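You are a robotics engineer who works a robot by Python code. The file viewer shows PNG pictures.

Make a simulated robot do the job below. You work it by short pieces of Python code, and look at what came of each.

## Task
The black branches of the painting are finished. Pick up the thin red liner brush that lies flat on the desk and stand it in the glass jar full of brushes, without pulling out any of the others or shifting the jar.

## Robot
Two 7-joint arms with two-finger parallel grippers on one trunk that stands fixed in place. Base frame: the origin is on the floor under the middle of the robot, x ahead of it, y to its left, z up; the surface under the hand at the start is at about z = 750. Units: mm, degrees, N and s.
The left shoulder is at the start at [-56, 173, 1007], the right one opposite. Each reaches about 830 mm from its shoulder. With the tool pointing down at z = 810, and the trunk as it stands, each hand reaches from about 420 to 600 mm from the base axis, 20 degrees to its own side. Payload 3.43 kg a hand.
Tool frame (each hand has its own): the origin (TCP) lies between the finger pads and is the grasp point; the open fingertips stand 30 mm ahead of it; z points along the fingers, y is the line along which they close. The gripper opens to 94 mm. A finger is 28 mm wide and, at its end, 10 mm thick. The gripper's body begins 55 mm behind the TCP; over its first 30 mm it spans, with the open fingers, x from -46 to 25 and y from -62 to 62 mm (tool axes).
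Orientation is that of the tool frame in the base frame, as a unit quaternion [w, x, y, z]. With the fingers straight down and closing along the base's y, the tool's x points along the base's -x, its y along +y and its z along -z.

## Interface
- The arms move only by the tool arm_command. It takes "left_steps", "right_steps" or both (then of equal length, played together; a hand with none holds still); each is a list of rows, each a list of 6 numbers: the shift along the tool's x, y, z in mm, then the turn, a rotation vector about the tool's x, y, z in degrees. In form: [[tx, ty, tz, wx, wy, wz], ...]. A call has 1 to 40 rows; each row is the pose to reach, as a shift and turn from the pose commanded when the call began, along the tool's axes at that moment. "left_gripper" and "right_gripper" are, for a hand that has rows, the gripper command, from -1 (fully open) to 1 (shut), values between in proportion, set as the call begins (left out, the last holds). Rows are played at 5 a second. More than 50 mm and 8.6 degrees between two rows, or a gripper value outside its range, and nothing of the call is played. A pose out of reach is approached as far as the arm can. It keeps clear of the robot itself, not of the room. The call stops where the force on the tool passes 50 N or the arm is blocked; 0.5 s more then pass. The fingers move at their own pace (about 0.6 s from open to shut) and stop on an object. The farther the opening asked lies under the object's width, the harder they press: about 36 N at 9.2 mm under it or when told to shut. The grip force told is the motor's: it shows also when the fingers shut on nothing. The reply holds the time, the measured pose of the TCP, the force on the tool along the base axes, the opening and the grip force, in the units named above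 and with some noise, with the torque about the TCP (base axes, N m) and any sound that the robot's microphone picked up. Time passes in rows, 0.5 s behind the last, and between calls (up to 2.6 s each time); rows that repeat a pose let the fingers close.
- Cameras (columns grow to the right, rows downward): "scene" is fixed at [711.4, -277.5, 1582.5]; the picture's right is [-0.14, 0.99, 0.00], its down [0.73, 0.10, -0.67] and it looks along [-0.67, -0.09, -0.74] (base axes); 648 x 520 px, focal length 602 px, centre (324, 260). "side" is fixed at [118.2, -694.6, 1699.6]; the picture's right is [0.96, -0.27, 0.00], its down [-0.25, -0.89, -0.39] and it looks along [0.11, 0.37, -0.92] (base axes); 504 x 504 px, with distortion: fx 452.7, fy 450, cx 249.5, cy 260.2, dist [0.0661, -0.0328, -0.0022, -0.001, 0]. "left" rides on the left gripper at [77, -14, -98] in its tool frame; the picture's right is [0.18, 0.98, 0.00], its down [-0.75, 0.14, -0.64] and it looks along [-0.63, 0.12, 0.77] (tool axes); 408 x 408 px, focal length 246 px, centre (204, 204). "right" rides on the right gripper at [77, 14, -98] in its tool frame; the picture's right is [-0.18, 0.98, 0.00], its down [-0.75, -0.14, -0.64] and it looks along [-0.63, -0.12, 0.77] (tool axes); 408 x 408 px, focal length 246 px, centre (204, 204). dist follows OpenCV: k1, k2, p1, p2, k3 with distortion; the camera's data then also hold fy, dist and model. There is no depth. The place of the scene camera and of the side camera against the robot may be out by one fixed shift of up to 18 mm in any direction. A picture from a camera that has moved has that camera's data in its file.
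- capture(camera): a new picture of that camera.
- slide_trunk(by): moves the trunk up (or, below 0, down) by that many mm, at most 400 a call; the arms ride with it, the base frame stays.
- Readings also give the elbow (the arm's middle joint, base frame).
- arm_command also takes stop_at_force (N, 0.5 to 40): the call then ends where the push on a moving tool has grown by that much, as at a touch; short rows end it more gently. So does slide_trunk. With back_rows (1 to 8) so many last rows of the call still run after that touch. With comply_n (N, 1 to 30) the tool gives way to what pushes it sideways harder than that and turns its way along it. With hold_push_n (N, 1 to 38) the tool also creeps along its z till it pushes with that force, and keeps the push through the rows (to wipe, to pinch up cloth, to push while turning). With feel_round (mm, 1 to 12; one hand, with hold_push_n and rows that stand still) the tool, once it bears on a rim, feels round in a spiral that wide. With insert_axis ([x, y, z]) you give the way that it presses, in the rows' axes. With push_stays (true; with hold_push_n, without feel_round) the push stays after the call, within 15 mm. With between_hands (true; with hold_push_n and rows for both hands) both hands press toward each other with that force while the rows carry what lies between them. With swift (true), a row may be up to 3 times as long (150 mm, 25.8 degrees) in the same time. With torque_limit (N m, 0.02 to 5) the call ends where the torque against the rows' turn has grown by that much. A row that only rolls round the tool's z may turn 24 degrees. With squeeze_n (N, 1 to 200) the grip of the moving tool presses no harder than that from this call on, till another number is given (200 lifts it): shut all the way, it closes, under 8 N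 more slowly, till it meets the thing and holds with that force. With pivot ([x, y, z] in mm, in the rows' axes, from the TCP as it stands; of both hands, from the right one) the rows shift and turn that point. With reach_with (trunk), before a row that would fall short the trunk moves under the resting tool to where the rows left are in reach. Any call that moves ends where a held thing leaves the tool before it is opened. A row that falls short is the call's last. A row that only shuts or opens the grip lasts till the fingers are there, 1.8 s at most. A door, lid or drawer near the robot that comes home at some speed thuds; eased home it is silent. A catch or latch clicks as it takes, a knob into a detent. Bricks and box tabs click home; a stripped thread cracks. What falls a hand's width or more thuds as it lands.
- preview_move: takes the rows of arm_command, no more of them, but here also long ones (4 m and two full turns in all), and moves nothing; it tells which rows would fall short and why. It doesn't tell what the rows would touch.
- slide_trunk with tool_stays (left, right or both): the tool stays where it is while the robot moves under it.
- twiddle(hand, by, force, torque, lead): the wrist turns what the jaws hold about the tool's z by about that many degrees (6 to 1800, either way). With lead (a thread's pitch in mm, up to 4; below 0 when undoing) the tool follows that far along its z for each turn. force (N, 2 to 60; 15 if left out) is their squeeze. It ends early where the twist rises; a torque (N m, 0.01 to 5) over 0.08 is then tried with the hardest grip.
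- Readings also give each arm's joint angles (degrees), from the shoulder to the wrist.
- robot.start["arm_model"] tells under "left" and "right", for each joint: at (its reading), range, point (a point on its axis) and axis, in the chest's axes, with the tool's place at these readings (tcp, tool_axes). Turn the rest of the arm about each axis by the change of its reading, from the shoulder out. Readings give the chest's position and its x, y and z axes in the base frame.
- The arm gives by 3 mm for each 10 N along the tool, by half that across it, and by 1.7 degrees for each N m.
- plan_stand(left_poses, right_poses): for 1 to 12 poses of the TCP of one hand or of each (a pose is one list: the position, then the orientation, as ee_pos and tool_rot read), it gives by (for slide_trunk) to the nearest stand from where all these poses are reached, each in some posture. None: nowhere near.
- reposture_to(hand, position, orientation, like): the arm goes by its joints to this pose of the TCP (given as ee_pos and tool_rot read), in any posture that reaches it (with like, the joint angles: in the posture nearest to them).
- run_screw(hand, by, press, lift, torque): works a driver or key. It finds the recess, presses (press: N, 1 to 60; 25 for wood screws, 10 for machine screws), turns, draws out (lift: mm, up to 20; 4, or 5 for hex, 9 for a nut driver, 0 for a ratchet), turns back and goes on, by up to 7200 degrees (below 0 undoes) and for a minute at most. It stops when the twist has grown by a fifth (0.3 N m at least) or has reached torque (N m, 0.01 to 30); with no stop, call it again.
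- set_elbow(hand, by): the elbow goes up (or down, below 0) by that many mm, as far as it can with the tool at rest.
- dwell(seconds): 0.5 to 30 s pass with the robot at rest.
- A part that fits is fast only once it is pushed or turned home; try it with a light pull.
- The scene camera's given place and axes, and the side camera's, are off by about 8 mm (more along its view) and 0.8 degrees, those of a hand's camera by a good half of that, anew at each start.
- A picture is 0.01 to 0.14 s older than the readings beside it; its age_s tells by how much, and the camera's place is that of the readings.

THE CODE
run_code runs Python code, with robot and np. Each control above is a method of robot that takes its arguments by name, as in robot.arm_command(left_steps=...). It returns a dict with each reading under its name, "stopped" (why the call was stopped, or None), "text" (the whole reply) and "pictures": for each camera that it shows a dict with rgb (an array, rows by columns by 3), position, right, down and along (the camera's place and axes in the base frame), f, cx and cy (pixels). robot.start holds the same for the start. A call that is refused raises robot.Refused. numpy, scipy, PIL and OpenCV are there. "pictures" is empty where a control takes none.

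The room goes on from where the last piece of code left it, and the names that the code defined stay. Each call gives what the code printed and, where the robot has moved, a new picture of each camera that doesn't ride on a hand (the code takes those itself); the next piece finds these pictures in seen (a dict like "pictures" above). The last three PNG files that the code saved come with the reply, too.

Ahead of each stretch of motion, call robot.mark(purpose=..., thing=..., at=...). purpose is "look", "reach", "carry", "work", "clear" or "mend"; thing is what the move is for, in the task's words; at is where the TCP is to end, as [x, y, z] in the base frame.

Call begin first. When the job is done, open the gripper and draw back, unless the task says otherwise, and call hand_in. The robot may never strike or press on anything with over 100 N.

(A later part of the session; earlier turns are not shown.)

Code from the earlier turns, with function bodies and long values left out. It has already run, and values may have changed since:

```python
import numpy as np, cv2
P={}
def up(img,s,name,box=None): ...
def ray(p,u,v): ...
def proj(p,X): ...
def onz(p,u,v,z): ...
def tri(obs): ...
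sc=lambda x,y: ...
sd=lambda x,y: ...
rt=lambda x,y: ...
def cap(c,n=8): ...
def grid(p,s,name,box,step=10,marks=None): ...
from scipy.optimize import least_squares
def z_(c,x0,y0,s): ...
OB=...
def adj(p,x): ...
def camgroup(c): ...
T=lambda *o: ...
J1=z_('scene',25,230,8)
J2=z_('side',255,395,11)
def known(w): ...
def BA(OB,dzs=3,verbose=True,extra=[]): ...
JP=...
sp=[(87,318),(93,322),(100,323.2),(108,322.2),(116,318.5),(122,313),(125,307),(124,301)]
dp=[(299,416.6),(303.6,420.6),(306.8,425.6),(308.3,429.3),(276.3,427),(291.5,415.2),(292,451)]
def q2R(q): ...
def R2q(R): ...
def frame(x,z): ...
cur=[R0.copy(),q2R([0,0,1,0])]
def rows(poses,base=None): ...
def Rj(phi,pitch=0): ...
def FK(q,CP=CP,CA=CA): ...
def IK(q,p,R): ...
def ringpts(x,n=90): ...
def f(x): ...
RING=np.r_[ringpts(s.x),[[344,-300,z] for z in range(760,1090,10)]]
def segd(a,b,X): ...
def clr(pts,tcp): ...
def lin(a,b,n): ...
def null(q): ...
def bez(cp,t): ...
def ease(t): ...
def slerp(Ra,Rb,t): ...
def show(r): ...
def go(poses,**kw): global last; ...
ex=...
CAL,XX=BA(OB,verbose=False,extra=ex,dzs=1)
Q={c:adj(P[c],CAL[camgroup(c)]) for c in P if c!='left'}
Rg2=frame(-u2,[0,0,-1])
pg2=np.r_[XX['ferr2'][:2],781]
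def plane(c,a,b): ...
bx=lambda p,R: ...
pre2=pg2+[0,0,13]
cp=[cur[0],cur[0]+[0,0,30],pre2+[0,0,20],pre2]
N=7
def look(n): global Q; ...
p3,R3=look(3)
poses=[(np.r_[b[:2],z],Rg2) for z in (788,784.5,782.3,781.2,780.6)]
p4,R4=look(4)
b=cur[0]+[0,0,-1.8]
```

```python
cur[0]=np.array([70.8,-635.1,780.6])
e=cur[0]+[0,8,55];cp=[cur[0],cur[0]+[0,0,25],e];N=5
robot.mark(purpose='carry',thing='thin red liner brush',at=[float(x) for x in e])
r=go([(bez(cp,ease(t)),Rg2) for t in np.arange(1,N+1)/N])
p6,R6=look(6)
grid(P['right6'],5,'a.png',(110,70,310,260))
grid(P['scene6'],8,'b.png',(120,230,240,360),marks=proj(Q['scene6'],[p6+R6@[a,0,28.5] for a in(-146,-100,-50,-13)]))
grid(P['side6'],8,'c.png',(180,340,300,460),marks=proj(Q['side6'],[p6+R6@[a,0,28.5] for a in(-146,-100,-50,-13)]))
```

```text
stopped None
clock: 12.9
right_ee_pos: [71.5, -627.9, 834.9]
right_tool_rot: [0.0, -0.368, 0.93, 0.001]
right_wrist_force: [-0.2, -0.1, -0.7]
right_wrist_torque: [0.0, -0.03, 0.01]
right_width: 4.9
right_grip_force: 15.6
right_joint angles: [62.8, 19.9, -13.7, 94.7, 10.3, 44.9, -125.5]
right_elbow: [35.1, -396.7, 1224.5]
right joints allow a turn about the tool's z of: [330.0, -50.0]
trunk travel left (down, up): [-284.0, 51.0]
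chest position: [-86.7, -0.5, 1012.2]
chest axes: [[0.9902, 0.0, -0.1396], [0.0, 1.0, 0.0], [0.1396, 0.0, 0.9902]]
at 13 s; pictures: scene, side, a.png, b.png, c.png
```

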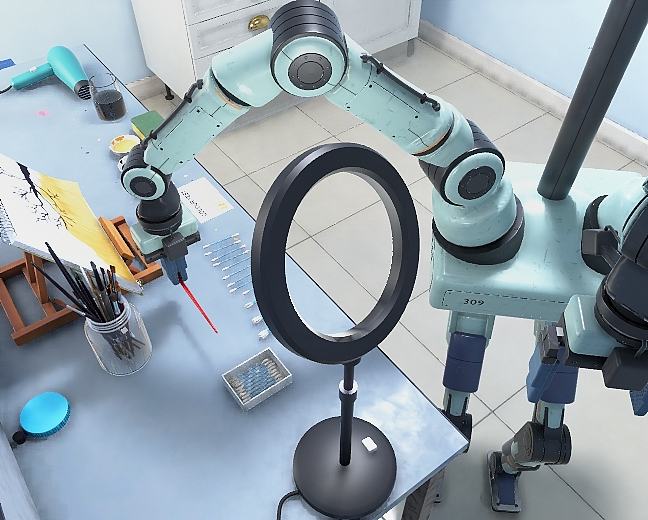

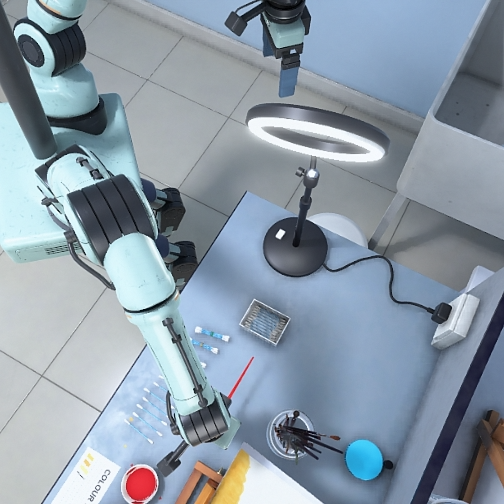

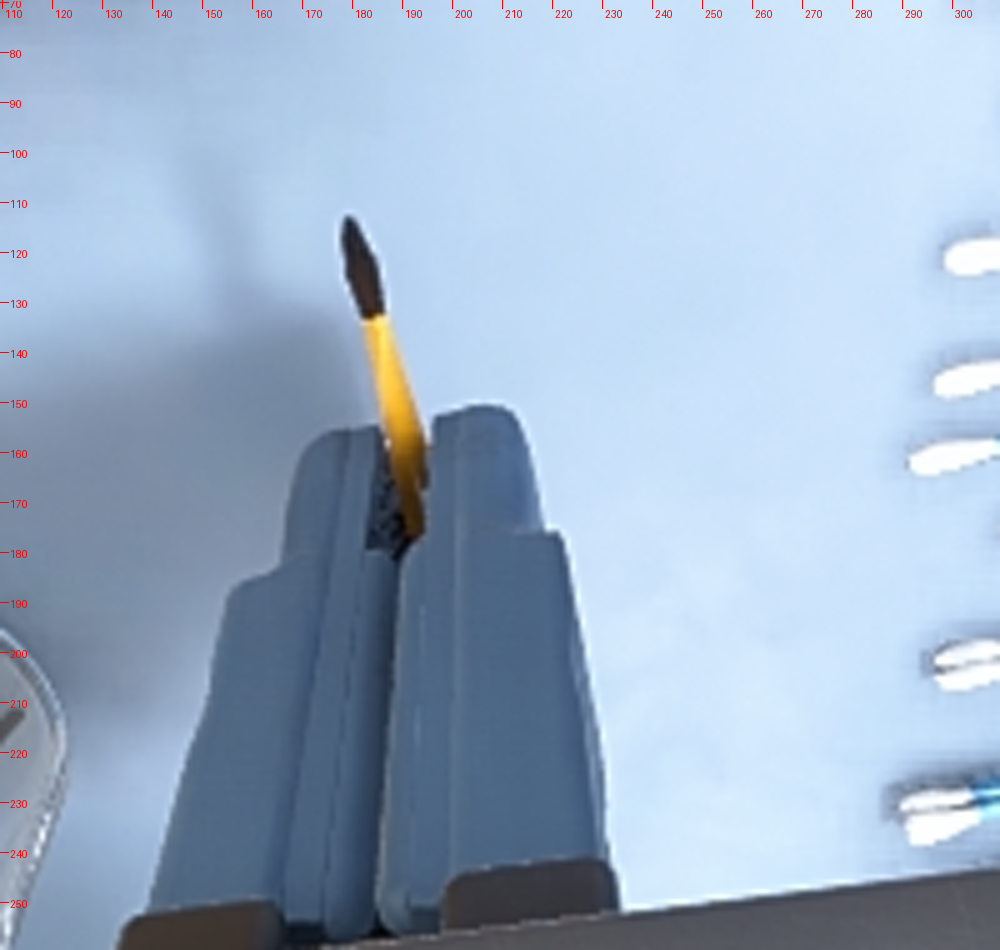

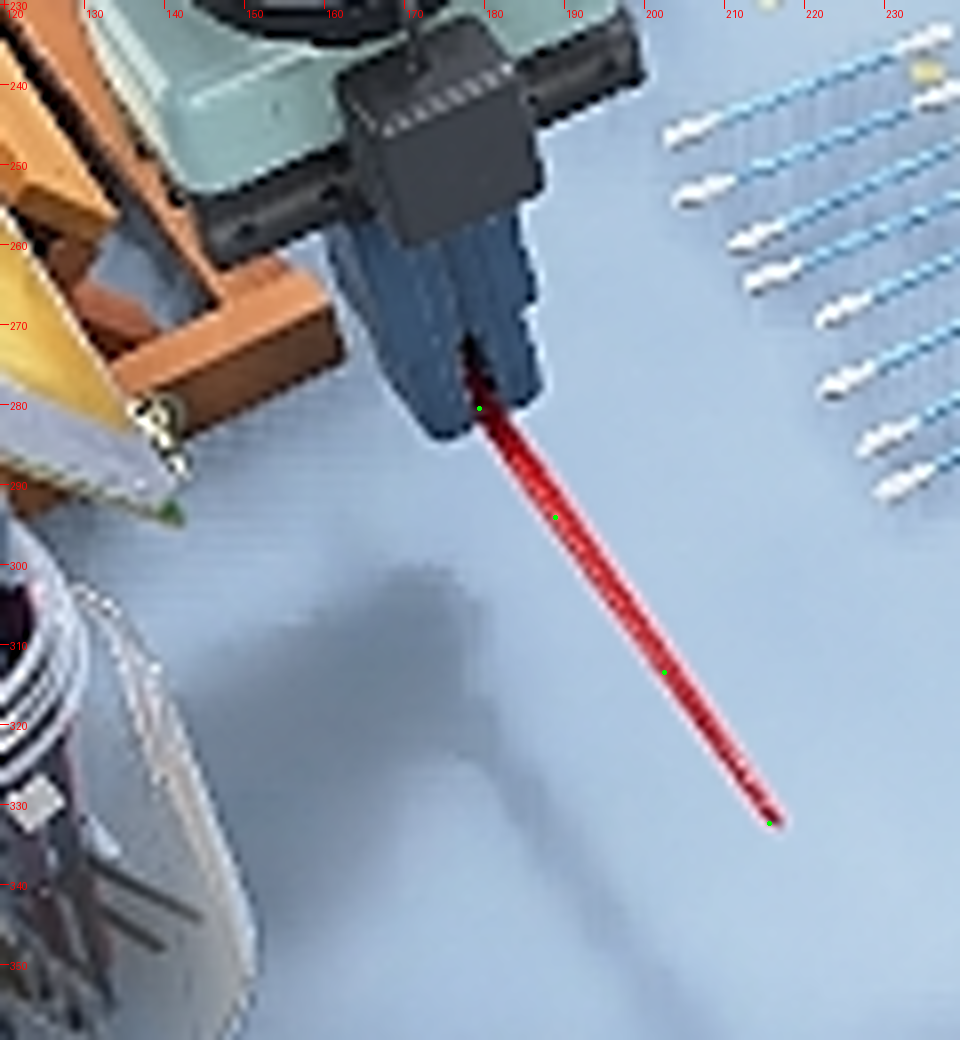

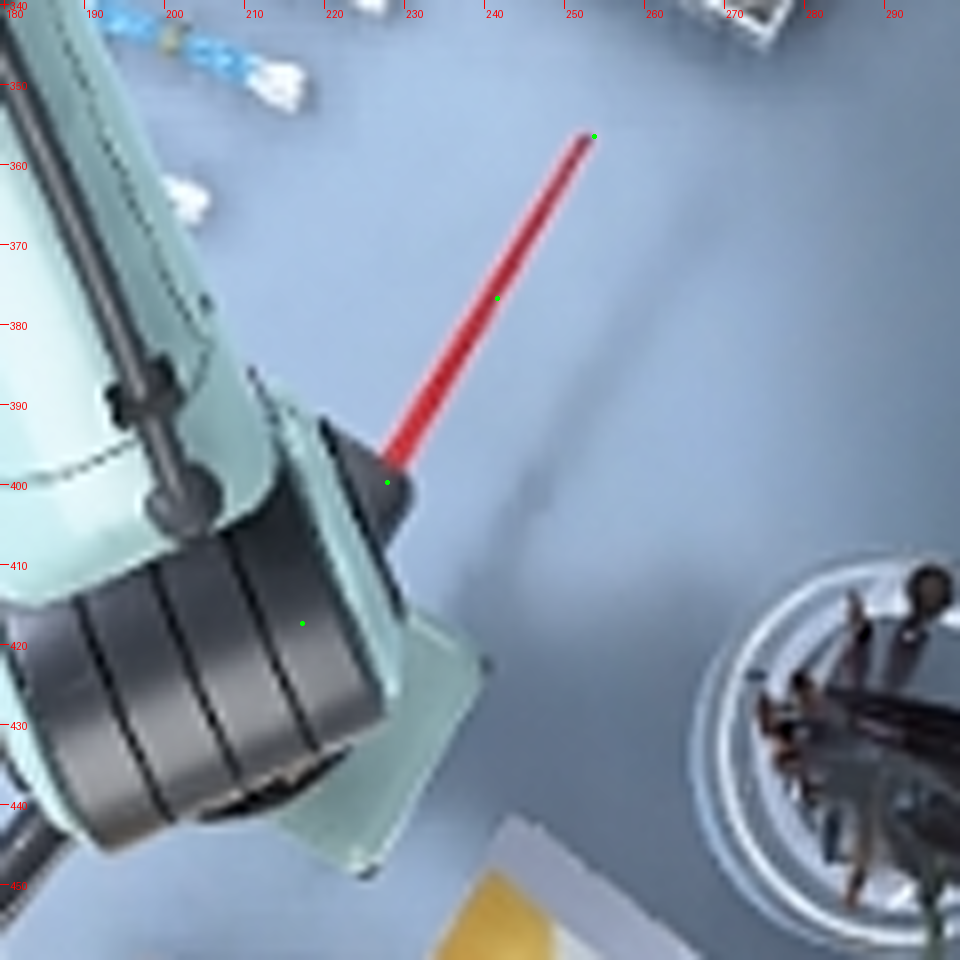

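```python
JX={k:T(*o)[0] for k,o in JP.items()}
for k in JX:print(k,JX[k])
def f(x):
    return [np.linalg.norm(onz(Q['scene'],u_,v,x[2])[:2]-x[:2])-x[3] for u_,v in sp]+[np.linalg.norm(onz(Q['side'],u_,v,x[2])[:2]-x[:2])-x[3] for u_,v in dp]
s=least_squares(f,[203,-682,875,31]);RIM=s.x;print('rim',RIM)
for uv in [(298.5,417.7),(303,421.2),(306,426),(307.3,429.5)]:
    X=onz(Q['side'],*uv,RIM[2]);print(X,np.linalg.norm(X[:2]-RIM[:2]))
BE=np.array([-146,0.5,29.5]);BJ=np.array([0,0,28.5])
def seg(a,b,n=12): return [np.array(a)+(np.array(b)-a)*t for t in np.linspace(0,1,n)]
OBST=np.array(sum([seg(np.r_[RIM[:2],850],JX[k]) for k in('mop','orange tip','long1','long2','long3','flat')],[])+
  [[RIM[0]+r_*np.cos(t),RIM[1]+r_*np.sin(t),z] for r_,z in((44,760),(44,800),(44,840),(33,874)) for t in np.linspace(0,6.28,24)]+
  [[RIM[0]+38*np.cos(t),RIM[1]+38*np.sin(t),z] for z in(900,930,960) for t in np.linspace(2.2,5.2,12)])
def handpts(p,R):
    L=[[a,b,c] for a in(-46,0,25) for b in(-50,0,50) for c in(-55,-100)]+[[a,b,c] for a in(-14,14) for b in(-14,14) for c in(30,0,-30)]+[[95,14,-98]]
    return p+np.array(L)@R.T
def dmin(A_,B_): return np.min(np.linalg.norm(A_[:,None]-B_[None],axis=2))
def report(q):
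    t,R,pts=FK(q)
    print(np.round(q),'tcp',t.round(0),'end',(t+R@BE).round(0),'ring',clr(pts,t),round(dmin(handpts(t,R),RING)),'jar',round(segd(t+R@BE,t+R@[39,0,28],OBST)),round(dmin(handpts(t,R),OBST)))
PHI=52
Rm=Rj(PHI,0);Em=np.array([245,-605,895.]);pm=Em-Rm@BE
q0=np.array(last['right_joint angles']);q=q0.copy()
for p_,R_ in lin(tuple(cur),(pm,Rm),14): q=IK(q,p_,R_)
report(q)
for j in range(10): q=IK(q+5*null(q),pm,Rm)
qm=q.copy()
for t in np.linspace(0,1,11): report(q0+(qm-q0)*t)
print('then')
for E_ in ([222,-674,885],[222,-674,820],[222,-674,755],[260,-625,770]):
    for p_,R_ in lin(FK(q)[:2],(np.array(E_)-Rm@BE,Rm),5): q=IK(q,p_,R_)
    report(q)
```

```text
mop [ 212.8 -656.5  916.9]
mopferr [ 211.1 -662.6  872.1]
orange tip [ 261.1 -710.2  959.3]
orange ferr [ 251.2 -704.2  935.5]
orange f2 [ 237.9 -694.3  899.5]
long1 [ 247.3 -727.4 1015.8]
long2 [ 211.4 -725.3 1017.2]
long3 [ 218.9 -718.8 1013.9]
flat [ 195.7 -653.9  932.5]
canvas [ 117.  -671.4  815.3]
pole [ 344.2 -297.9  763.5]
ringc [ 328.9 -317.9 1187.2]
easel [  24.5 -679.1  769.4]
rim [ 202.47 -684.15  871.57   28.78]
[ 219.81 -662.49  871.57] 27.734307168480502
[ 225.54 -670.03  871.57] 27.044209698239662
[ 228.06 -678.81  871.57] 26.13630528289654
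[ 228.41 -684.76  871.57] 25.943845744814013
[  1.  35. -36.  83. -80.  93. -51.] tcp [ 264. -582. 1041.] end [ 245. -605.  895.] ring [ 54.  46. 117.] 163 jar 61 103
[  63.   20.  -14.   95.   10.   45. -126.] tcp [  70. -628.  836.] end [ 176. -527.  806.] ring [231. 232. 426.] 378 jar 89 45
[  59.   21.  -12.   94.   -0.   51. -118.] tcp [  82. -604.  833.] end [ 175. -493.  800.] ring [222. 222. 398.] 354 jar 104 44
[  55.   22.  -11.   92.  -11.   57. -110.] tcp [  88. -588.  835.] end [ 168. -469.  795.] ring [211. 211. 369.] 330 jar 114 38
[  52.   23.   -9.   91.  -21.   64. -103.] tcp [  92. -579.  844.] end [ 157. -456.  791.] ring [200. 200. 338.] 310 jar 119 30
[ 48.  24.  -8.  90. -32.  70. -95.] tcp [  99. -579.  858.] end [ 146. -455.  789.] ring [188. 188. 307.] 293 jar 111 27
[ 44.  25.  -6.  89. -42.  76. -88.] tcp [ 110. -584.  877.] end [ 138. -466.  790.] ring [176. 176. 276.] 276 jar 102 29
[ 40.  26.  -5.  88. -53.  82. -80.] tcp [ 128. -592.  902.] end [ 137. -487.  796.] ring [163. 162. 244.] 258 jar 80 30
[ 37.  27.  -3.  87. -64.  89. -73.] tcp [ 154. -599.  932.] end [ 146. -516.  808.] ring [150. 148. 213.] 240 jar 52 42
[ 33.  28.  -2.  85. -74.  95. -65.] tcp [ 187. -601.  965.] end [ 166. -549.  827.] ring [137. 133. 183.] 221 jar 33 20
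[ 29.  29.  -0.  84. -85. 101. -57.] tcp [ 224. -596. 1002.] end [ 200. -580.  856.] ring [123. 118. 150.] 202 jar 51 49
[ 25.  30.   1.  83. -95. 107. -50.] tcp [ 264. -582. 1041.] end [ 245. -605.  895.] ring [109. 100. 117.] 163 jar 61 103
then
[ 32.  33.  -1.  77. -98.  98. -53.] tcp [ 241. -651. 1031.] end [ 222. -674.  885.] ring [131. 131. 182.] 231 jar 15 38
[ 34.  40.  -1.  77. -97.  98. -46.] tcp [ 241. -651.  966.] end [ 222. -674.  820.] ring [141. 141. 191.] 255 jar 11 28
[ 35.  48.  -1.  74. -97.  97. -41.] tcp [ 241. -651.  901.] end [ 222. -674.  755.] ring [158. 154. 191.] 255 jar 10 4
[ 29.  48.   0.  73. -95. 104. -42.] tcp [ 279. -602.  916.] end [ 260. -625.  770.] ring [133. 110. 153.] 197 jar 39 55
at 13 s; pictures: none, as the robot has not moved
```

```python
Rmid=slerp(Rg2,Rm,.45);pmid=np.array([165,-605,1005.])
q=q0.copy()
for p_,R_ in lin(tuple(cur),(pmid,Rmid),10): q=IK(q,p_,R_)
report(q)
for j in range(11): q=IK(q+5*null(q),pmid,Rmid)
qm=q.copy()
for t in np.linspace(0,1,7): report(q0+(qm-q0)*t)
print('elbow',FK(qm)[2][3])
def path2(p,R,Eh,Rh,N=12):
    E0=p+R@BE;cp=[E0,[250,-595,900],[252,-650,898],Eh];out=[]
    for t in np.arange(1,N+1)/N:
        R_=slerp(R,Rh,ease(t));out.append((bez(cp,ease(t))-R_@BE,R_))
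    return out
for p_,R_ in path2(pmid,Rmid,[222,-674,885],Rm): q=IK(q,p_,R_);report(q)
for E_ in ([222,-674,820],[222,-674,755],[260,-625,770]):
    for p_,R_ in lin(FK(q)[:2],(np.array(E_)-Rm@BE,Rm),5): q=IK(q,p_,R_)
    report(q)
```

```text
[ 23.   8. -20.  93. -52.  68. -67.] tcp [ 165. -605. 1005.] end [ 230. -540.  888.] ring [197. 149. 190.] 247 jar 49 36
[  63.   20.  -14.   95.   10.   45. -126.] tcp [  70. -628.  836.] end [ 176. -527.  806.] ring [231. 232. 426.] 378 jar 89 45
[  62.   18.   -8.   94.   -1.   49. -115.] tcp [  89. -610.  851.] end [ 188. -504.  816.] ring [227. 227. 395.] 351 jar 93 43
[  62.   16.   -2.   94.  -12.   54. -105.] tcp [ 103. -599.  870.] end [ 195. -490.  825.] ring [223. 223. 360.] 326 jar 91 30
[ 61.  14.   4.  94. -24.  58. -95.] tcp [ 116. -594.  895.] end [ 199. -487.  834.] ring [219. 215. 320.] 304 jar 90 31
[ 60.  12.   9.  94. -35.  63. -84.] tcp [ 129. -595.  925.] end [ 204. -495.  845.] ring [217. 202. 278.] 283 jar 80 26
[ 60.  10.  15.  94. -46.  67. -74.] tcp [ 145. -600.  961.] end [ 213. -513.  861.] ring [215. 184. 235.] 264 jar 64 48
[ 59.   8.  21.  93. -58.  72. -64.] tcp [ 165. -605. 1005.] end [ 230. -540.  888.] ring [215. 162. 190.] 247 jar 49 36
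elbow [  30.78 -336.95 1274.36]
[ 59.   8.  21.  93. -59.  73. -63.] tcp [ 168. -607. 1007.] end [ 231. -543.  889.] ring [214. 160. 188.] 246 jar 47 34
[ 57.  10.  21.  91. -62.  76. -62.] tcp [ 175. -612. 1013.] end [ 234. -552.  890.] ring [209. 157. 182.] 244 jar 42 32
[ 55.  12.  22.  88. -66.  80. -61.] tcp [ 185. -619. 1021.] end [ 238. -566.  892.] ring [201. 153. 173.] 242 jar 38 35
[ 53.  15.  21.  84. -72.  84. -60.] tcp [ 197. -627. 1029.] end [ 242. -582.  894.] ring [191. 150. 165.] 242 jar 37 44
[ 50.  19.  21.  81. -78.  88. -60.] tcp [ 209. -636. 1036.] end [ 244. -600.  896.] ring [181. 147. 159.] 242 jar 40 50
[ 47.  22.  20.  78. -84.  92. -59.] tcp [ 220. -643. 1041.] end [ 245. -619.  896.] ring [171. 147. 156.] 244 jar 37 50
[ 45.  25.  18.  76. -90.  95. -59.] tcp [ 229. -648. 1043.] end [ 243. -635.  895.] ring [163. 147. 157.] 247 jar 28 44
[ 43.  28.  16.  76. -94.  98. -58.] tcp [ 235. -651. 1042.] end [ 239. -650.  893.] ring [158. 148. 161.] 243 jar 23 41
[ 42.  30.  15.  76. -98. 100. -56.] tcp [ 239. -652. 1039.] end [ 234. -661.  890.] ring [155. 149. 168.] 238 jar 18 39
[  41.   32.   13.   76. -101.  102.  -55.] tcp [ 240. -652. 1035.] end [ 228. -668.  888.] ring [153. 150. 174.] 234 jar 14 38
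[  41.   33.   12.   77. -103.  103.  -54.] tcp [ 241. -651. 1032.] end [ 224. -673.  886.] ring [153. 151. 180.] 232 jar 15 38
[  40.   33.   12.   77. -104.  103.  -54.] tcp [ 241. -651. 1031.] end [ 222. -674.  885.] ring [153. 151. 182.] 231 jar 15 38
[  41.   40.   11.   77. -104.  103.  -47.] tcp [ 241. -651.  966.] end [ 222. -674.  820.] ring [165. 164. 191.] 255 jar 11 28
[  42.   48.   11.   74. -104.  103.  -42.] tcp [ 241. -651.  901.] end [ 222. -674.  755.] ring [181. 165. 191.] 255 jar 10 4
[  36.   49.   12.   73. -102.  109.  -43.] tcp [ 279. -602.  916.] end [ 260. -625.  770.] ring [156. 120. 153.] 197 jar 39 55
at 13 s; pictures: none, as the robot has not moved
```

```python
pmid=np.array([140,-585,1000.])
for p_,R_ in lin(FK(qm)[:2],(pmid,Rmid),3): qm=IK(qm,p_,R_)
for t in np.linspace(0,1,7): report(q0+(qm-q0)*t)
assert min(dmin(handpts(*FK(q0+(qm-q0)*t)[:2]),OBST) for t in np.linspace(0,1,15))>35
robot.mark(purpose='carry',thing='thin red liner brush',at=[float(x) for x in pmid])
last=robot.reposture_to(hand='right',position=[float(x) for x in pmid],orientation=[float(x) for x in R2q(Rmid)],like=[float(x) for x in qm]);show(last)
cur[:]=[pmid.copy(),Rmid]
p7,R7=look(7)
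grid(P['right7'],2.5,'a.png',(0,0,408,408),step=20,marks=proj(Q['right7'],list(JX.values())))
```

```text
[  63.   20.  -14.   95.   10.   45. -126.] tcp [  70. -628.  836.] end [ 176. -527.  806.] ring [231. 232. 426.] 378 jar 89 45
[  62.   17.   -8.   96.   -1.   49. -115.] tcp [  85. -606.  852.] end [ 185. -502.  817.] ring [227. 228. 394.] 350 jar 98 48
[  62.   14.   -2.   97.  -12.   53. -104.] tcp [  95. -591.  872.] end [ 189. -485.  826.] ring [225. 224. 358.] 326 jar 102 42
[ 62.  11.   3.  98. -23.  56. -94.] tcp [ 103. -583.  896.] end [ 189. -478.  834.] ring [223. 216. 319.] 304 jar 107 48
[ 61.   8.   9. 100. -35.  60. -83.] tcp [ 112. -580.  925.] end [ 190. -482.  844.] ring [223. 203. 278.] 284 jar 103 45
[ 61.   5.  15. 101. -46.  64. -72.] tcp [ 124. -582.  959.] end [ 194. -497.  859.] ring [224. 184. 236.] 265 jar 92 68
[ 61.   3.  20. 102. -57.  68. -62.] tcp [ 140. -585. 1000.] end [ 205. -520.  883.] ring [227. 160. 193.] 248 jar 77 63
stopped None
clock: 15.3
right_ee_pos: [139.5, -584.8, 1000.9]
right_tool_rot: [-0.311, -0.37, 0.863, -0.15]
right_wrist_force: [-0.2, -0.4, -0.8]
right_wrist_torque: [0.01, -0.03, 0.0]
right_width: 4.9
right_grip_force: 15.2
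right_joint angles: [51.7, 2.3, 10.6, 101.9, -56.3, 67.3, -62.5]
right_elbow: [17.2, -316.3, 1289.3]
trunk travel left (down, up): [-284.0, 51.0]
chest position: [-86.6, -0.5, 1012.4]
chest axes: [[0.9902, 0.0, -0.1393], [0.0, 1.0, 0.0], [0.1393, 0.0, 0.9902]]
at 15 s; pictures: scene, side, a.png
```

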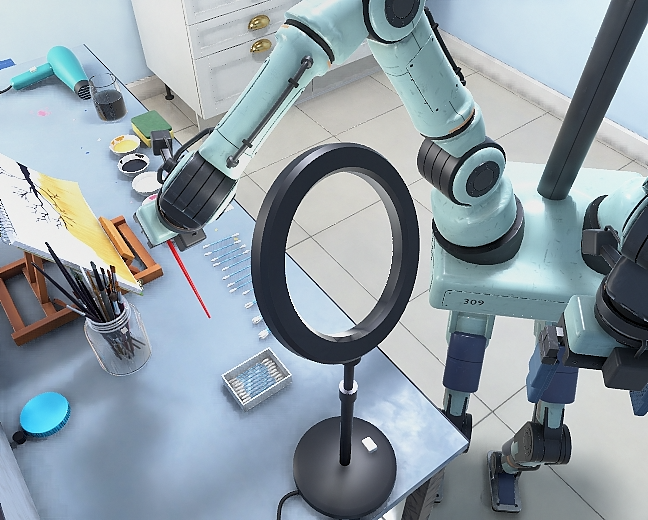

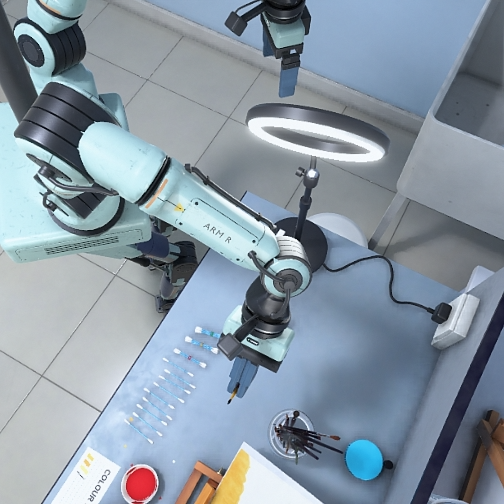

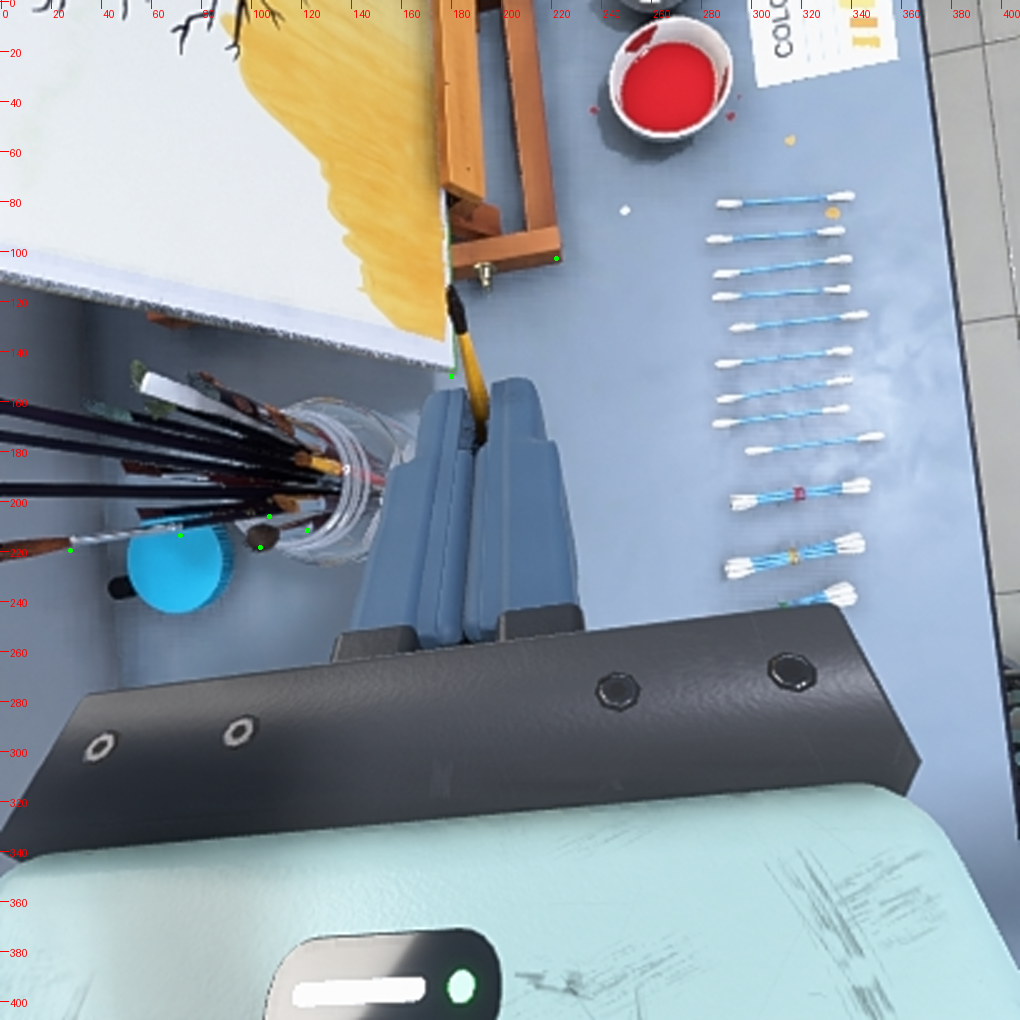

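```python
grid(P['right7'],7,'a.png',(10,135,170,245),step=10)
grid(P['side7'],9,'b.png',(205,345,325,465),marks=proj(Q['side7'],[p7+R7@v for v in([39,0,28],[28,0,28],[13,11,29],[13,-11,29])]))
grid(P['scene7'],9,'c.png',(130,220,240,330),marks=proj(Q['scene7'],[p7+R7@BE,p7+R7@(BE+BJ)/2]))
q=np.array(last['right_joint angles'])
for p_,R_ in path2(pmid,Rmid,[222,-674,885],Rm): q=IK(q,p_,R_);report(q)
```

```text
[ 51.   3.  11. 101. -58.  69. -62.] tcp [ 144. -588. 1003.] end [ 208. -524.  884.] ring [223. 157. 190.] 247 jar 73 59
[ 50.   5.  12.  98. -60.  72. -61.] tcp [ 155. -596. 1009.] end [ 214. -536.  886.] ring [216. 153. 184.] 244 jar 62 48
[ 48.   9.  12.  93. -64.  76. -60.] tcp [ 170. -607. 1018.] end [ 223. -554.  889.] ring [204. 148. 175.] 241 jar 49 39
[ 46.  13.  13.  88. -69.  81. -59.] tcp [ 187. -619. 1027.] end [ 231. -574.  892.] ring [190. 144. 166.] 240 jar 39 41
[ 44.  17.  12.  84. -75.  86. -59.] tcp [ 203. -631. 1035.] end [ 238. -596.  895.] ring [176. 141. 159.] 240 jar 38 50
[ 42.  21.  12.  80. -81.  90. -59.] tcp [ 217. -640. 1040.] end [ 242. -616.  895.] ring [164. 139. 156.] 243 jar 36 52
[ 40.  24.  10.  77. -87.  93. -59.] tcp [ 228. -647. 1042.] end [ 242. -634.  895.] ring [154. 138. 157.] 246 jar 28 45
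[ 38.  27.   9.  76. -91.  95. -58.] tcp [ 235. -651. 1042.] end [ 239. -649.  893.] ring [148. 139. 161.] 243 jar 22 41
[ 37.  30.   7.  76. -95.  97. -56.] tcp [ 239. -652. 1039.] end [ 234. -661.  890.] ring [144. 139. 168.] 238 jar 18 39
[ 36.  31.   6.  76. -98.  99. -55.] tcp [ 240. -652. 1035.] end [ 228. -668.  888.] ring [142. 139. 174.] 234 jar 14 38
[  36.   32.    5.   77. -100.  100.  -53.] tcp [ 241. -651. 1032.] end [ 224. -673.  886.] ring [141. 140. 180.] 232 jar 15 38
[  36.   33.    4.   77. -101.  100.  -53.] tcp [ 241. -651. 1031.] end [ 222. -674.  885.] ring [141. 140. 182.] 231 jar 15 38
at 15 s; pictures: a.png, b.png, c.png
```

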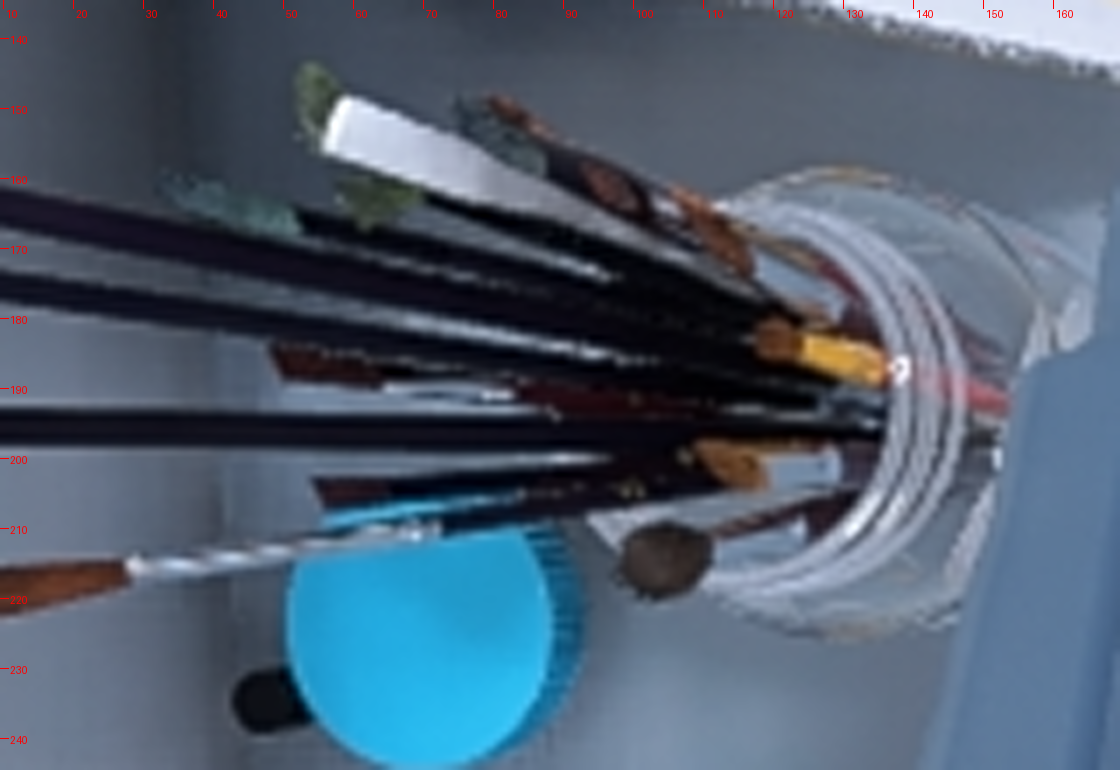

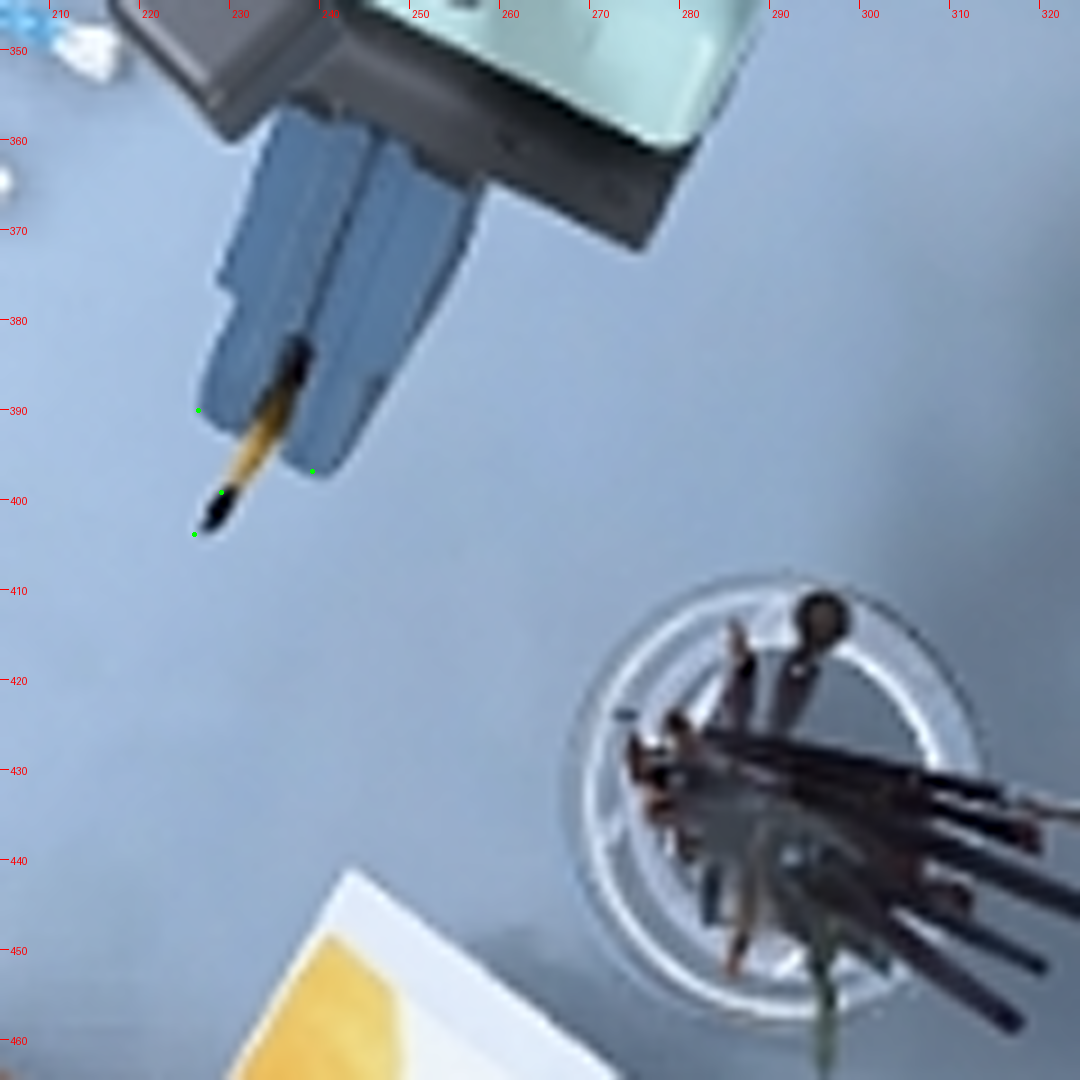

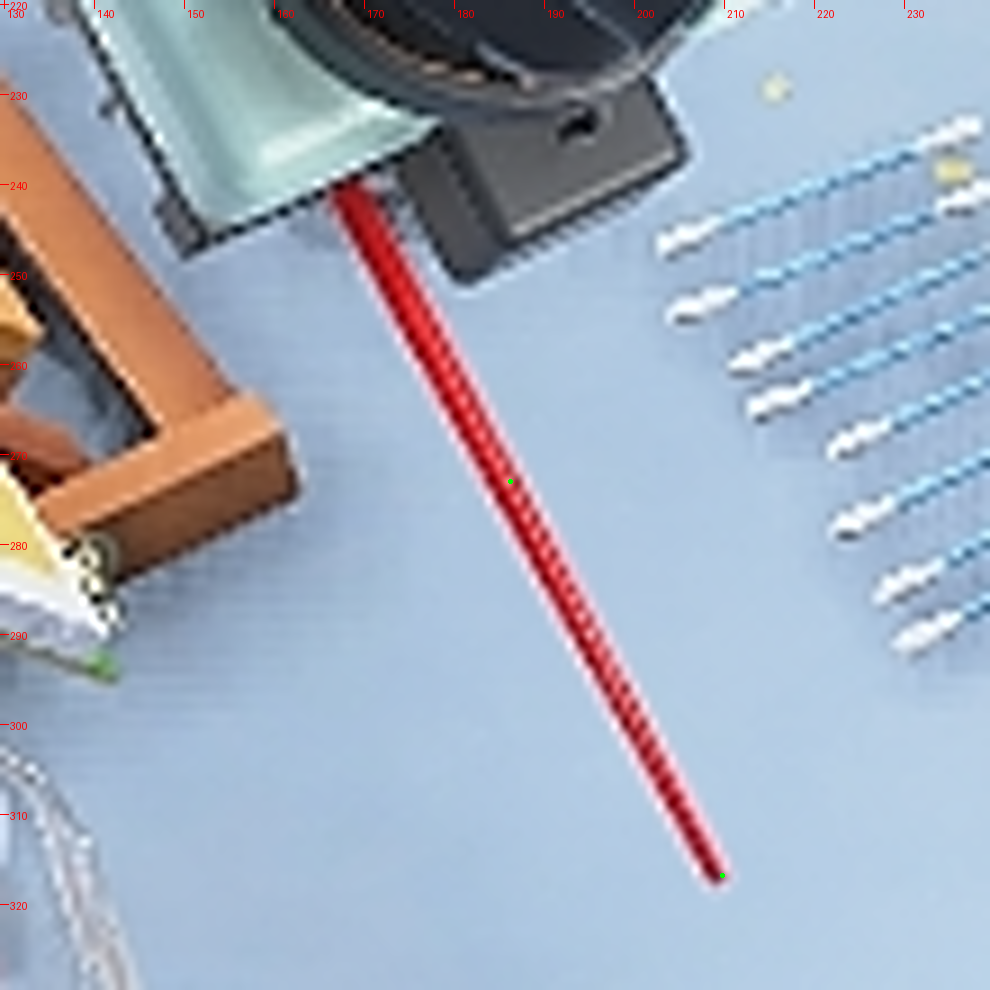

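```python
G7=z_('right7',0,0,2.5);H7=z_('right7',10,135,7)
for k,xy in {'white':(625,210),'y1':(790,140),'y2':(833,213),'r1':(731,116),'r2':(594,111),'sw2':(719,239),'sw3':(726,273),'sw4':(724,296),'sw5':(742,327),'sw6':(727,363),'sw7':(728,398),'sw8':(724,423),'sw9':(756,450)}.items(): OB[k][0].append(G7(*xy))
OB['mop']=(JP['mop']+[H7(666,561)],None);OB['orange ferr']=(JP['orange ferr']+[H7(129,571)],None)
OB['canvas']=(JP['canvas']+[G7(453,369)],None)
S7=z_('side7',205,345,9)
ex2=ex+[('side7',p7+R7@[28,0,28],*S7(228,490)[1:],.8),('scene7',p7+R7@BE,*z_('s',130,220,9)(718,883)[1:],1),
 ('scene6',p6+R6@BE,*z_('s',120,230,8)(779,825)[1:],1),('side6',p6+R6@BE,*z_('s',180,340,8)(588,134)[1:],1)]
CAL,XX=BA(OB,verbose=False,extra=ex2,dzs=.5)
Q={c:adj(P[c],CAL[camgroup(c)]) for c in P if c!='left'}
JX={k:T(*o)[0] for k,o in JP.items()}
for k in JX:print(k,JX[k],XX.get(k))
print('2nd',T(J2(722,478),H7(317,492)),'f2',T(J2(680,422),H7(440,528),J1(478,678)))
hp=[H7(*a)[1:] for a in[(800,235),(860,295),(893,380),(890,460),(850,525),(780,570),(720,580),(600,530)]]
def f(x):
    return [np.linalg.norm(onz(Q[c],u_,v,x[2])[:2]-x[:2])-x[3] for c,L in(('scene',sp),('side',dp),('right7',hp)) for u_,v in L]
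s=least_squares(f,[203,-682,875,31]);RIM=s.x;print('rim',RIM,s.fun)
for uv in [(298.5,417.7),(303,421.2),(306,426),(307.3,429.5)]:
    X=onz(Q['side'],*uv,RIM[2]);X2=onz(Q['side'],*uv,RIM[2]-16);print(X,np.linalg.norm(X[:2]-RIM[:2]),np.linalg.norm(X2[:2]-RIM[:2]))
def atz(a,b,z): return a+(b-a)*(z-a[2])/(b[2]-a[2])
OR=[atz(JX['orange tip'],JX['orange f2'],z) for z in range(760,960,10)]
MO=[atz(JX['mop'],JX['mopferr'],z) for z in range(760,925,10)]
ME=[[222.5,-673,z] for z in range(755,900,20)]
RM=[[RIM[0]+RIM[3]*np.cos(t),RIM[1]+RIM[3]*np.sin(t),RIM[2]] for t in np.linspace(0,6.28,30)]
M=OR+MO+ME+RM
grid(P['scene7'],10,'a.png',(50,280,160,380),step=5,marks=proj(Q['scene'],M))
grid(P['side7'],14,'b.png',(262,402,342,462),step=5,marks=proj(Q['side'],M))
grid(P['right7'],7,'c.png',(10,135,170,245),step=10,marks=proj(Q['right7'],M))
```

```text
cost 61.315699522043815 280
[[ -1.67  -6.89  -9.44   0.12  -0.14   0.22]
 [ -4.37 -11.52 -10.05  -0.12   0.61   0.24]
 [  6.66  -2.79  -6.37  -0.09  -0.61   0.9 ]] dz 0.15235053221862105 0.37941879832075365 w 13.133929875402371
[ 1.5   0.27  0.88  0.16 -3.18 -0.94 -0.73 -1.47  1.06  0.3   0.59  0.04
 -1.63 -0.65]
white [ -23.35 -668.21  749.92] [0.47 0.44 0.65]
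ferr [   8.41 -642.53  754.35] [0.51 0.49 0.72]
end [ 123.72 -554.01  752.12] [0.65 0.59 0.68]
mop [ 211.3 -658.4  919.3] [ 211.09 -658.64  918.98]
mopferr [ 209.7 -664.7  874.8] None
orange tip [ 258.8 -712.4  962.1] None
orange ferr [ 249.1 -706.4  938.3] [ 249.24 -706.48  939.1 ]
orange f2 [ 236.  -696.6  902.3] None
long1 [ 244.6 -729.1 1018.4] None
long2 [ 208.7 -726.7 1019.6] None
long3 [ 216.3 -720.2 1016.3] None
flat [ 194.1 -655.5  934.8] None
canvas [ 115.8 -673.1  818.1] [ 115.93 -673.05  818.25]
pole [ 347.4 -302.8  766.2] None
ringc [ 330.7 -319.6 1188. ] None
easel [  23.3 -679.9  771.8] None
2nd (array([ 236.4, -705.5,  918.6]), [0.5, 0.5]) f2 (array([ 236. , -696.7,  902.7]), [0.3, 0.4, 0.2])
rim [ 201.67 -685.75  875.61   28.72] [ 1.22  0.44  0.03  0.06 -0.02  0.09  0.35 -0.56 -0.   -1.28 -1.98 -1.83
  1.62  0.07 -0.17 -0.4  -1.16 -0.55  0.63  0.44  0.32  0.62  2.08]
[ 218.39 -664.95  875.61] 26.68539170395563 28.26774194042393
[ 224.04 -672.54  875.61] 25.977765055008277 27.90859340242253
[ 226.46 -681.35  875.61] 25.181217583380818 27.281291896665717
[ 226.75 -687.3   875.61] 25.126584233664413 27.2415224049284
at 15 s; pictures: a.png, b.png, c.png
```

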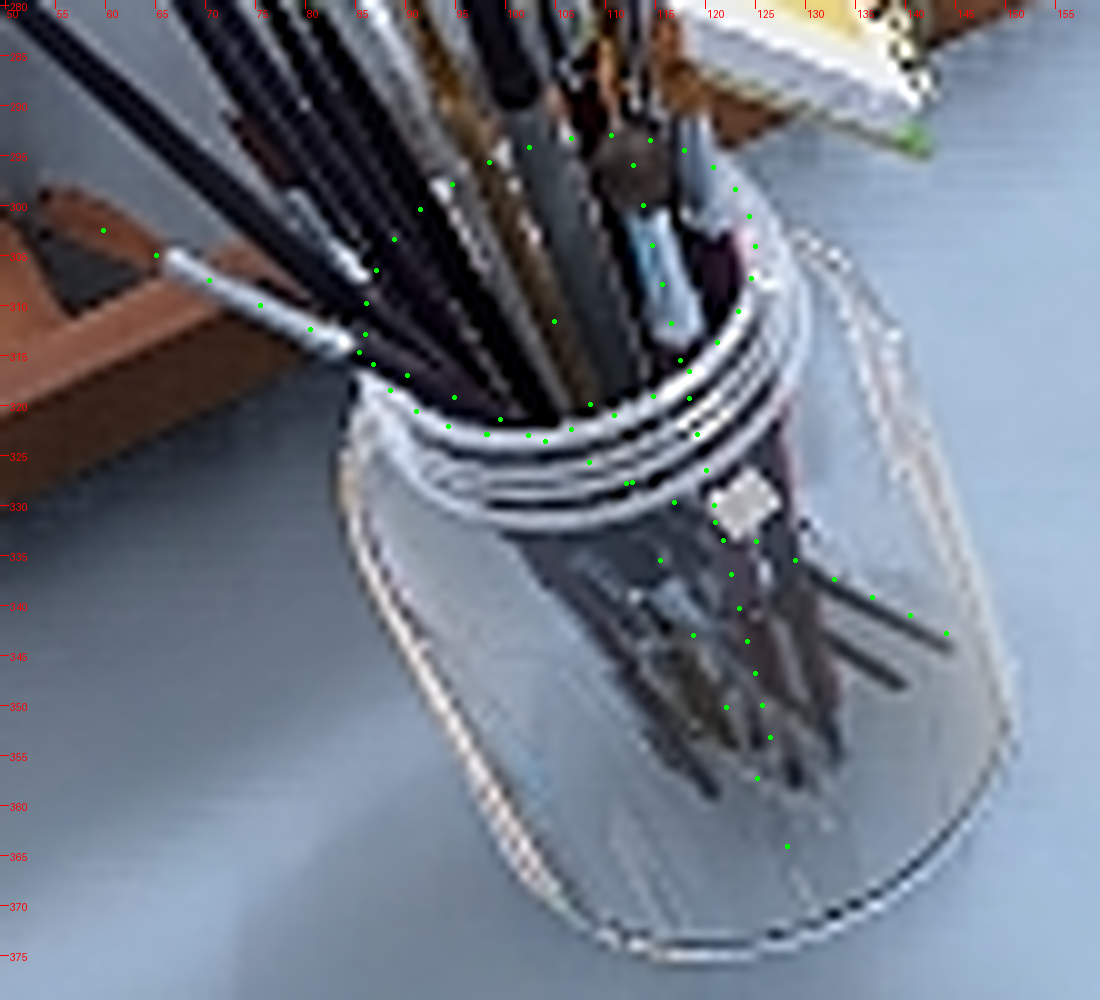

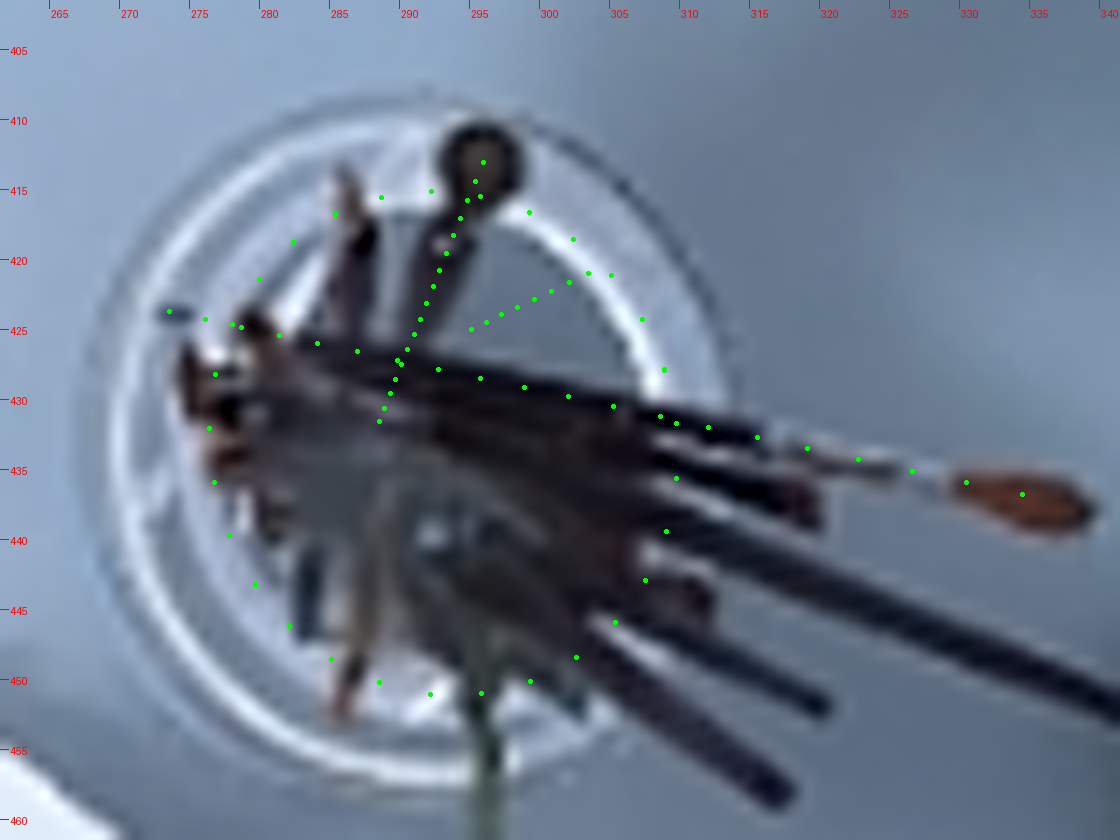

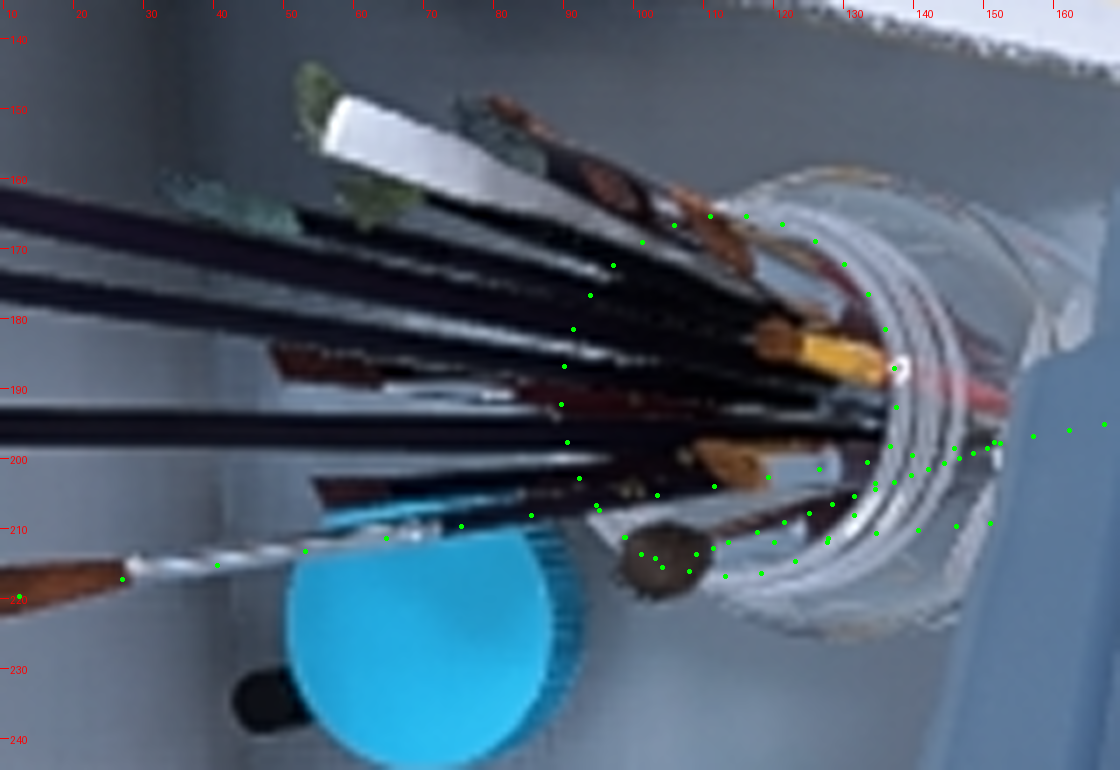

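```python
RC=np.array([201.3,-685.8]);ZR=875.6
def Rof(tilt,phi):
    ax=np.array([tilt[0],tilt[1],1.]);d=np.array([np.cos(np.radians(phi)),np.sin(np.radians(phi)),0]);return frame(ax,-d)
def clear(x,phi,zb=755):
    zs=np.arange(zb,zb+184,4.);L=np.c_[x[0]+x[2]*(zs-ZR),x[1]+x[3]*(zs-ZR),zs];rad=np.interp(zs-zb,[0,110,146,175],[1.4,3,3,1.5])
    zo=np.arange(755,960,2.);O=np.array([atz(JX['orange tip'],JX['orange f2'],z) for z in zo]);ro_=np.interp(zo,[755,860,900],[1.3,2.5,2])
    zm=np.arange(755,921,2.);M=np.array([atz(JX['mop'],JX['mopferr'],z) for z in zm]);rm=np.interp(zm,[755,850,900,915],[2,4,3.5,5.7])
    dd=lambda O,ro_:np.min(np.linalg.norm(L[:,None]-O[None],axis=2)-rad[:,None]-ro_[None])
    rim=min(27.2-3-np.linalg.norm(x[:2]+x[2:4]*dz-RC) for dz in(0,-16))
    R=Rof(x[2:4],phi);G=L[0]+146*R[:,0]
    fb=lambda O,r_:np.min(np.linalg.norm(np.maximum(np.abs((O-G)@R-[0,0,-13])-[13.5,14.3,15],0),axis=1)-r_)
    return np.array([dd(O,ro_),dd(M,rm),rim,fb(O,ro_),fb(M,rm)])
from scipy.optimize import minimize
for phi in (45,52,60):
    s=minimize(lambda y:np.log(np.exp(-2*clear(y*[1,1,.01,.01],phi)).sum())/2+.006*(y[2:]**2).sum(),[221.4,-677.3,1,-7],method='Nelder-Mead',options={'initial_simplex':np.array([221.4,-677.3,1,-7])+np.r_[np.zeros((1,4)),np.eye(4)*1.5]})
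    print(phi,s.x,clear(s.x*[1,1,.01,.01],phi))
    if phi==52: LN=s.x*[1,1,.01,.01]
```

```text
45 [ 221.99 -678.74    2.28   -6.81] [2.35 7.51 2.3  3.7  2.49]
52 [ 222.38 -679.      1.94   -5.61] [2.14 8.29 2.05 5.6  2.28]
60 [ 222.84 -679.42    1.67   -5.27] [1.89 9.03 1.74 8.05 1.87]
at 15 s; pictures: none, as the robot has not moved
```

```python
AX=np.array([LN[2],LN[3],1.]);AX/=np.linalg.norm(AX)
bd=(BJ-BE)/np.linalg.norm(BJ-BE)
Rh=Rof(LN[2:4],52)@frame(bd,[0,0,1]).T
Eh=np.array([221.5,-678,888.])
poses=path2(cur[0],cur[1],Eh,Rh,N=14)
q=np.array(last['right_joint angles'])
for p_,R_ in poses: q=IK(q,p_,R_)
report(q)
print([round(dmin(handpts(*p_),OBST)) for p_ in poses],[round(segd(p_+R_@BE,p_+R_@BJ,OBST)) for p_,R_ in poses])
pv=robot.preview_move(right_steps=rows(poses))['text'];print(pv)
assert pv.startswith('every row') and min(dmin(handpts(*p_),OBST) for p_ in poses)>20
robot.mark(purpose='carry',thing='thin red liner brush',at=[float(x) for x in poses[-1][0]])
r=go(poses)
p8,R8=look(8)
print(p8+R8@BE)
grid(P['side8'],12,'a.png',(262,385,352,465),step=5,marks=proj(Q['side'],[Eh,p8+R8@[39,0,28]]))
grid(P['scene8'],7,'b.png',(30,230,170,380),marks=proj(Q['scene'],[Eh]))
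grid(P['right8'],2.5,'c.png',(0,0,408,408),step=20)
```

```text
[  36.   34.    4.   74. -101.  100.  -58.] tcp [ 245. -659. 1034.] end [ 222. -678.  888.] ring [141. 140. 186.] 235 jar 16 34
[60, 51, 42, 38, 44, 51, 50, 43, 39, 37, 35, 34, 34, 34] [74, 65, 53, 43, 37, 38, 36, 29, 24, 21, 17, 17, 17, 16]
every row is in reach
stopped None
clock: 18.5
right_ee_pos: [245.4, -657.6, 1033.3]
right_tool_rot: [0.642, 0.323, -0.629, 0.296]
right_wrist_force: [0.2, -0.3, -0.1]
right_wrist_torque: [0.0, -0.02, 0.02]
right_width: 4.9
right_grip_force: 16.0
right_joint angles: [34.5, 33.5, 1.9, 74.4, -99.8, 98.9, -57.1]
right_elbow: [139.7, -366.2, 1173.0]
right joints allow a turn about the tool's z of: [230.0, -110.0]
trunk travel left (down, up): [-284.0, 51.0]
chest position: [-86.6, -0.5, 1012.4]
chest axes: [[0.9902, 0.0, -0.1394], [0.0, 1.0, 0.0], [0.1394, 0.0, 0.9902]]
[ 221.96 -676.68  887.45]
at 18 s; pictures: scene, side, a.png, b.png, c.png
```

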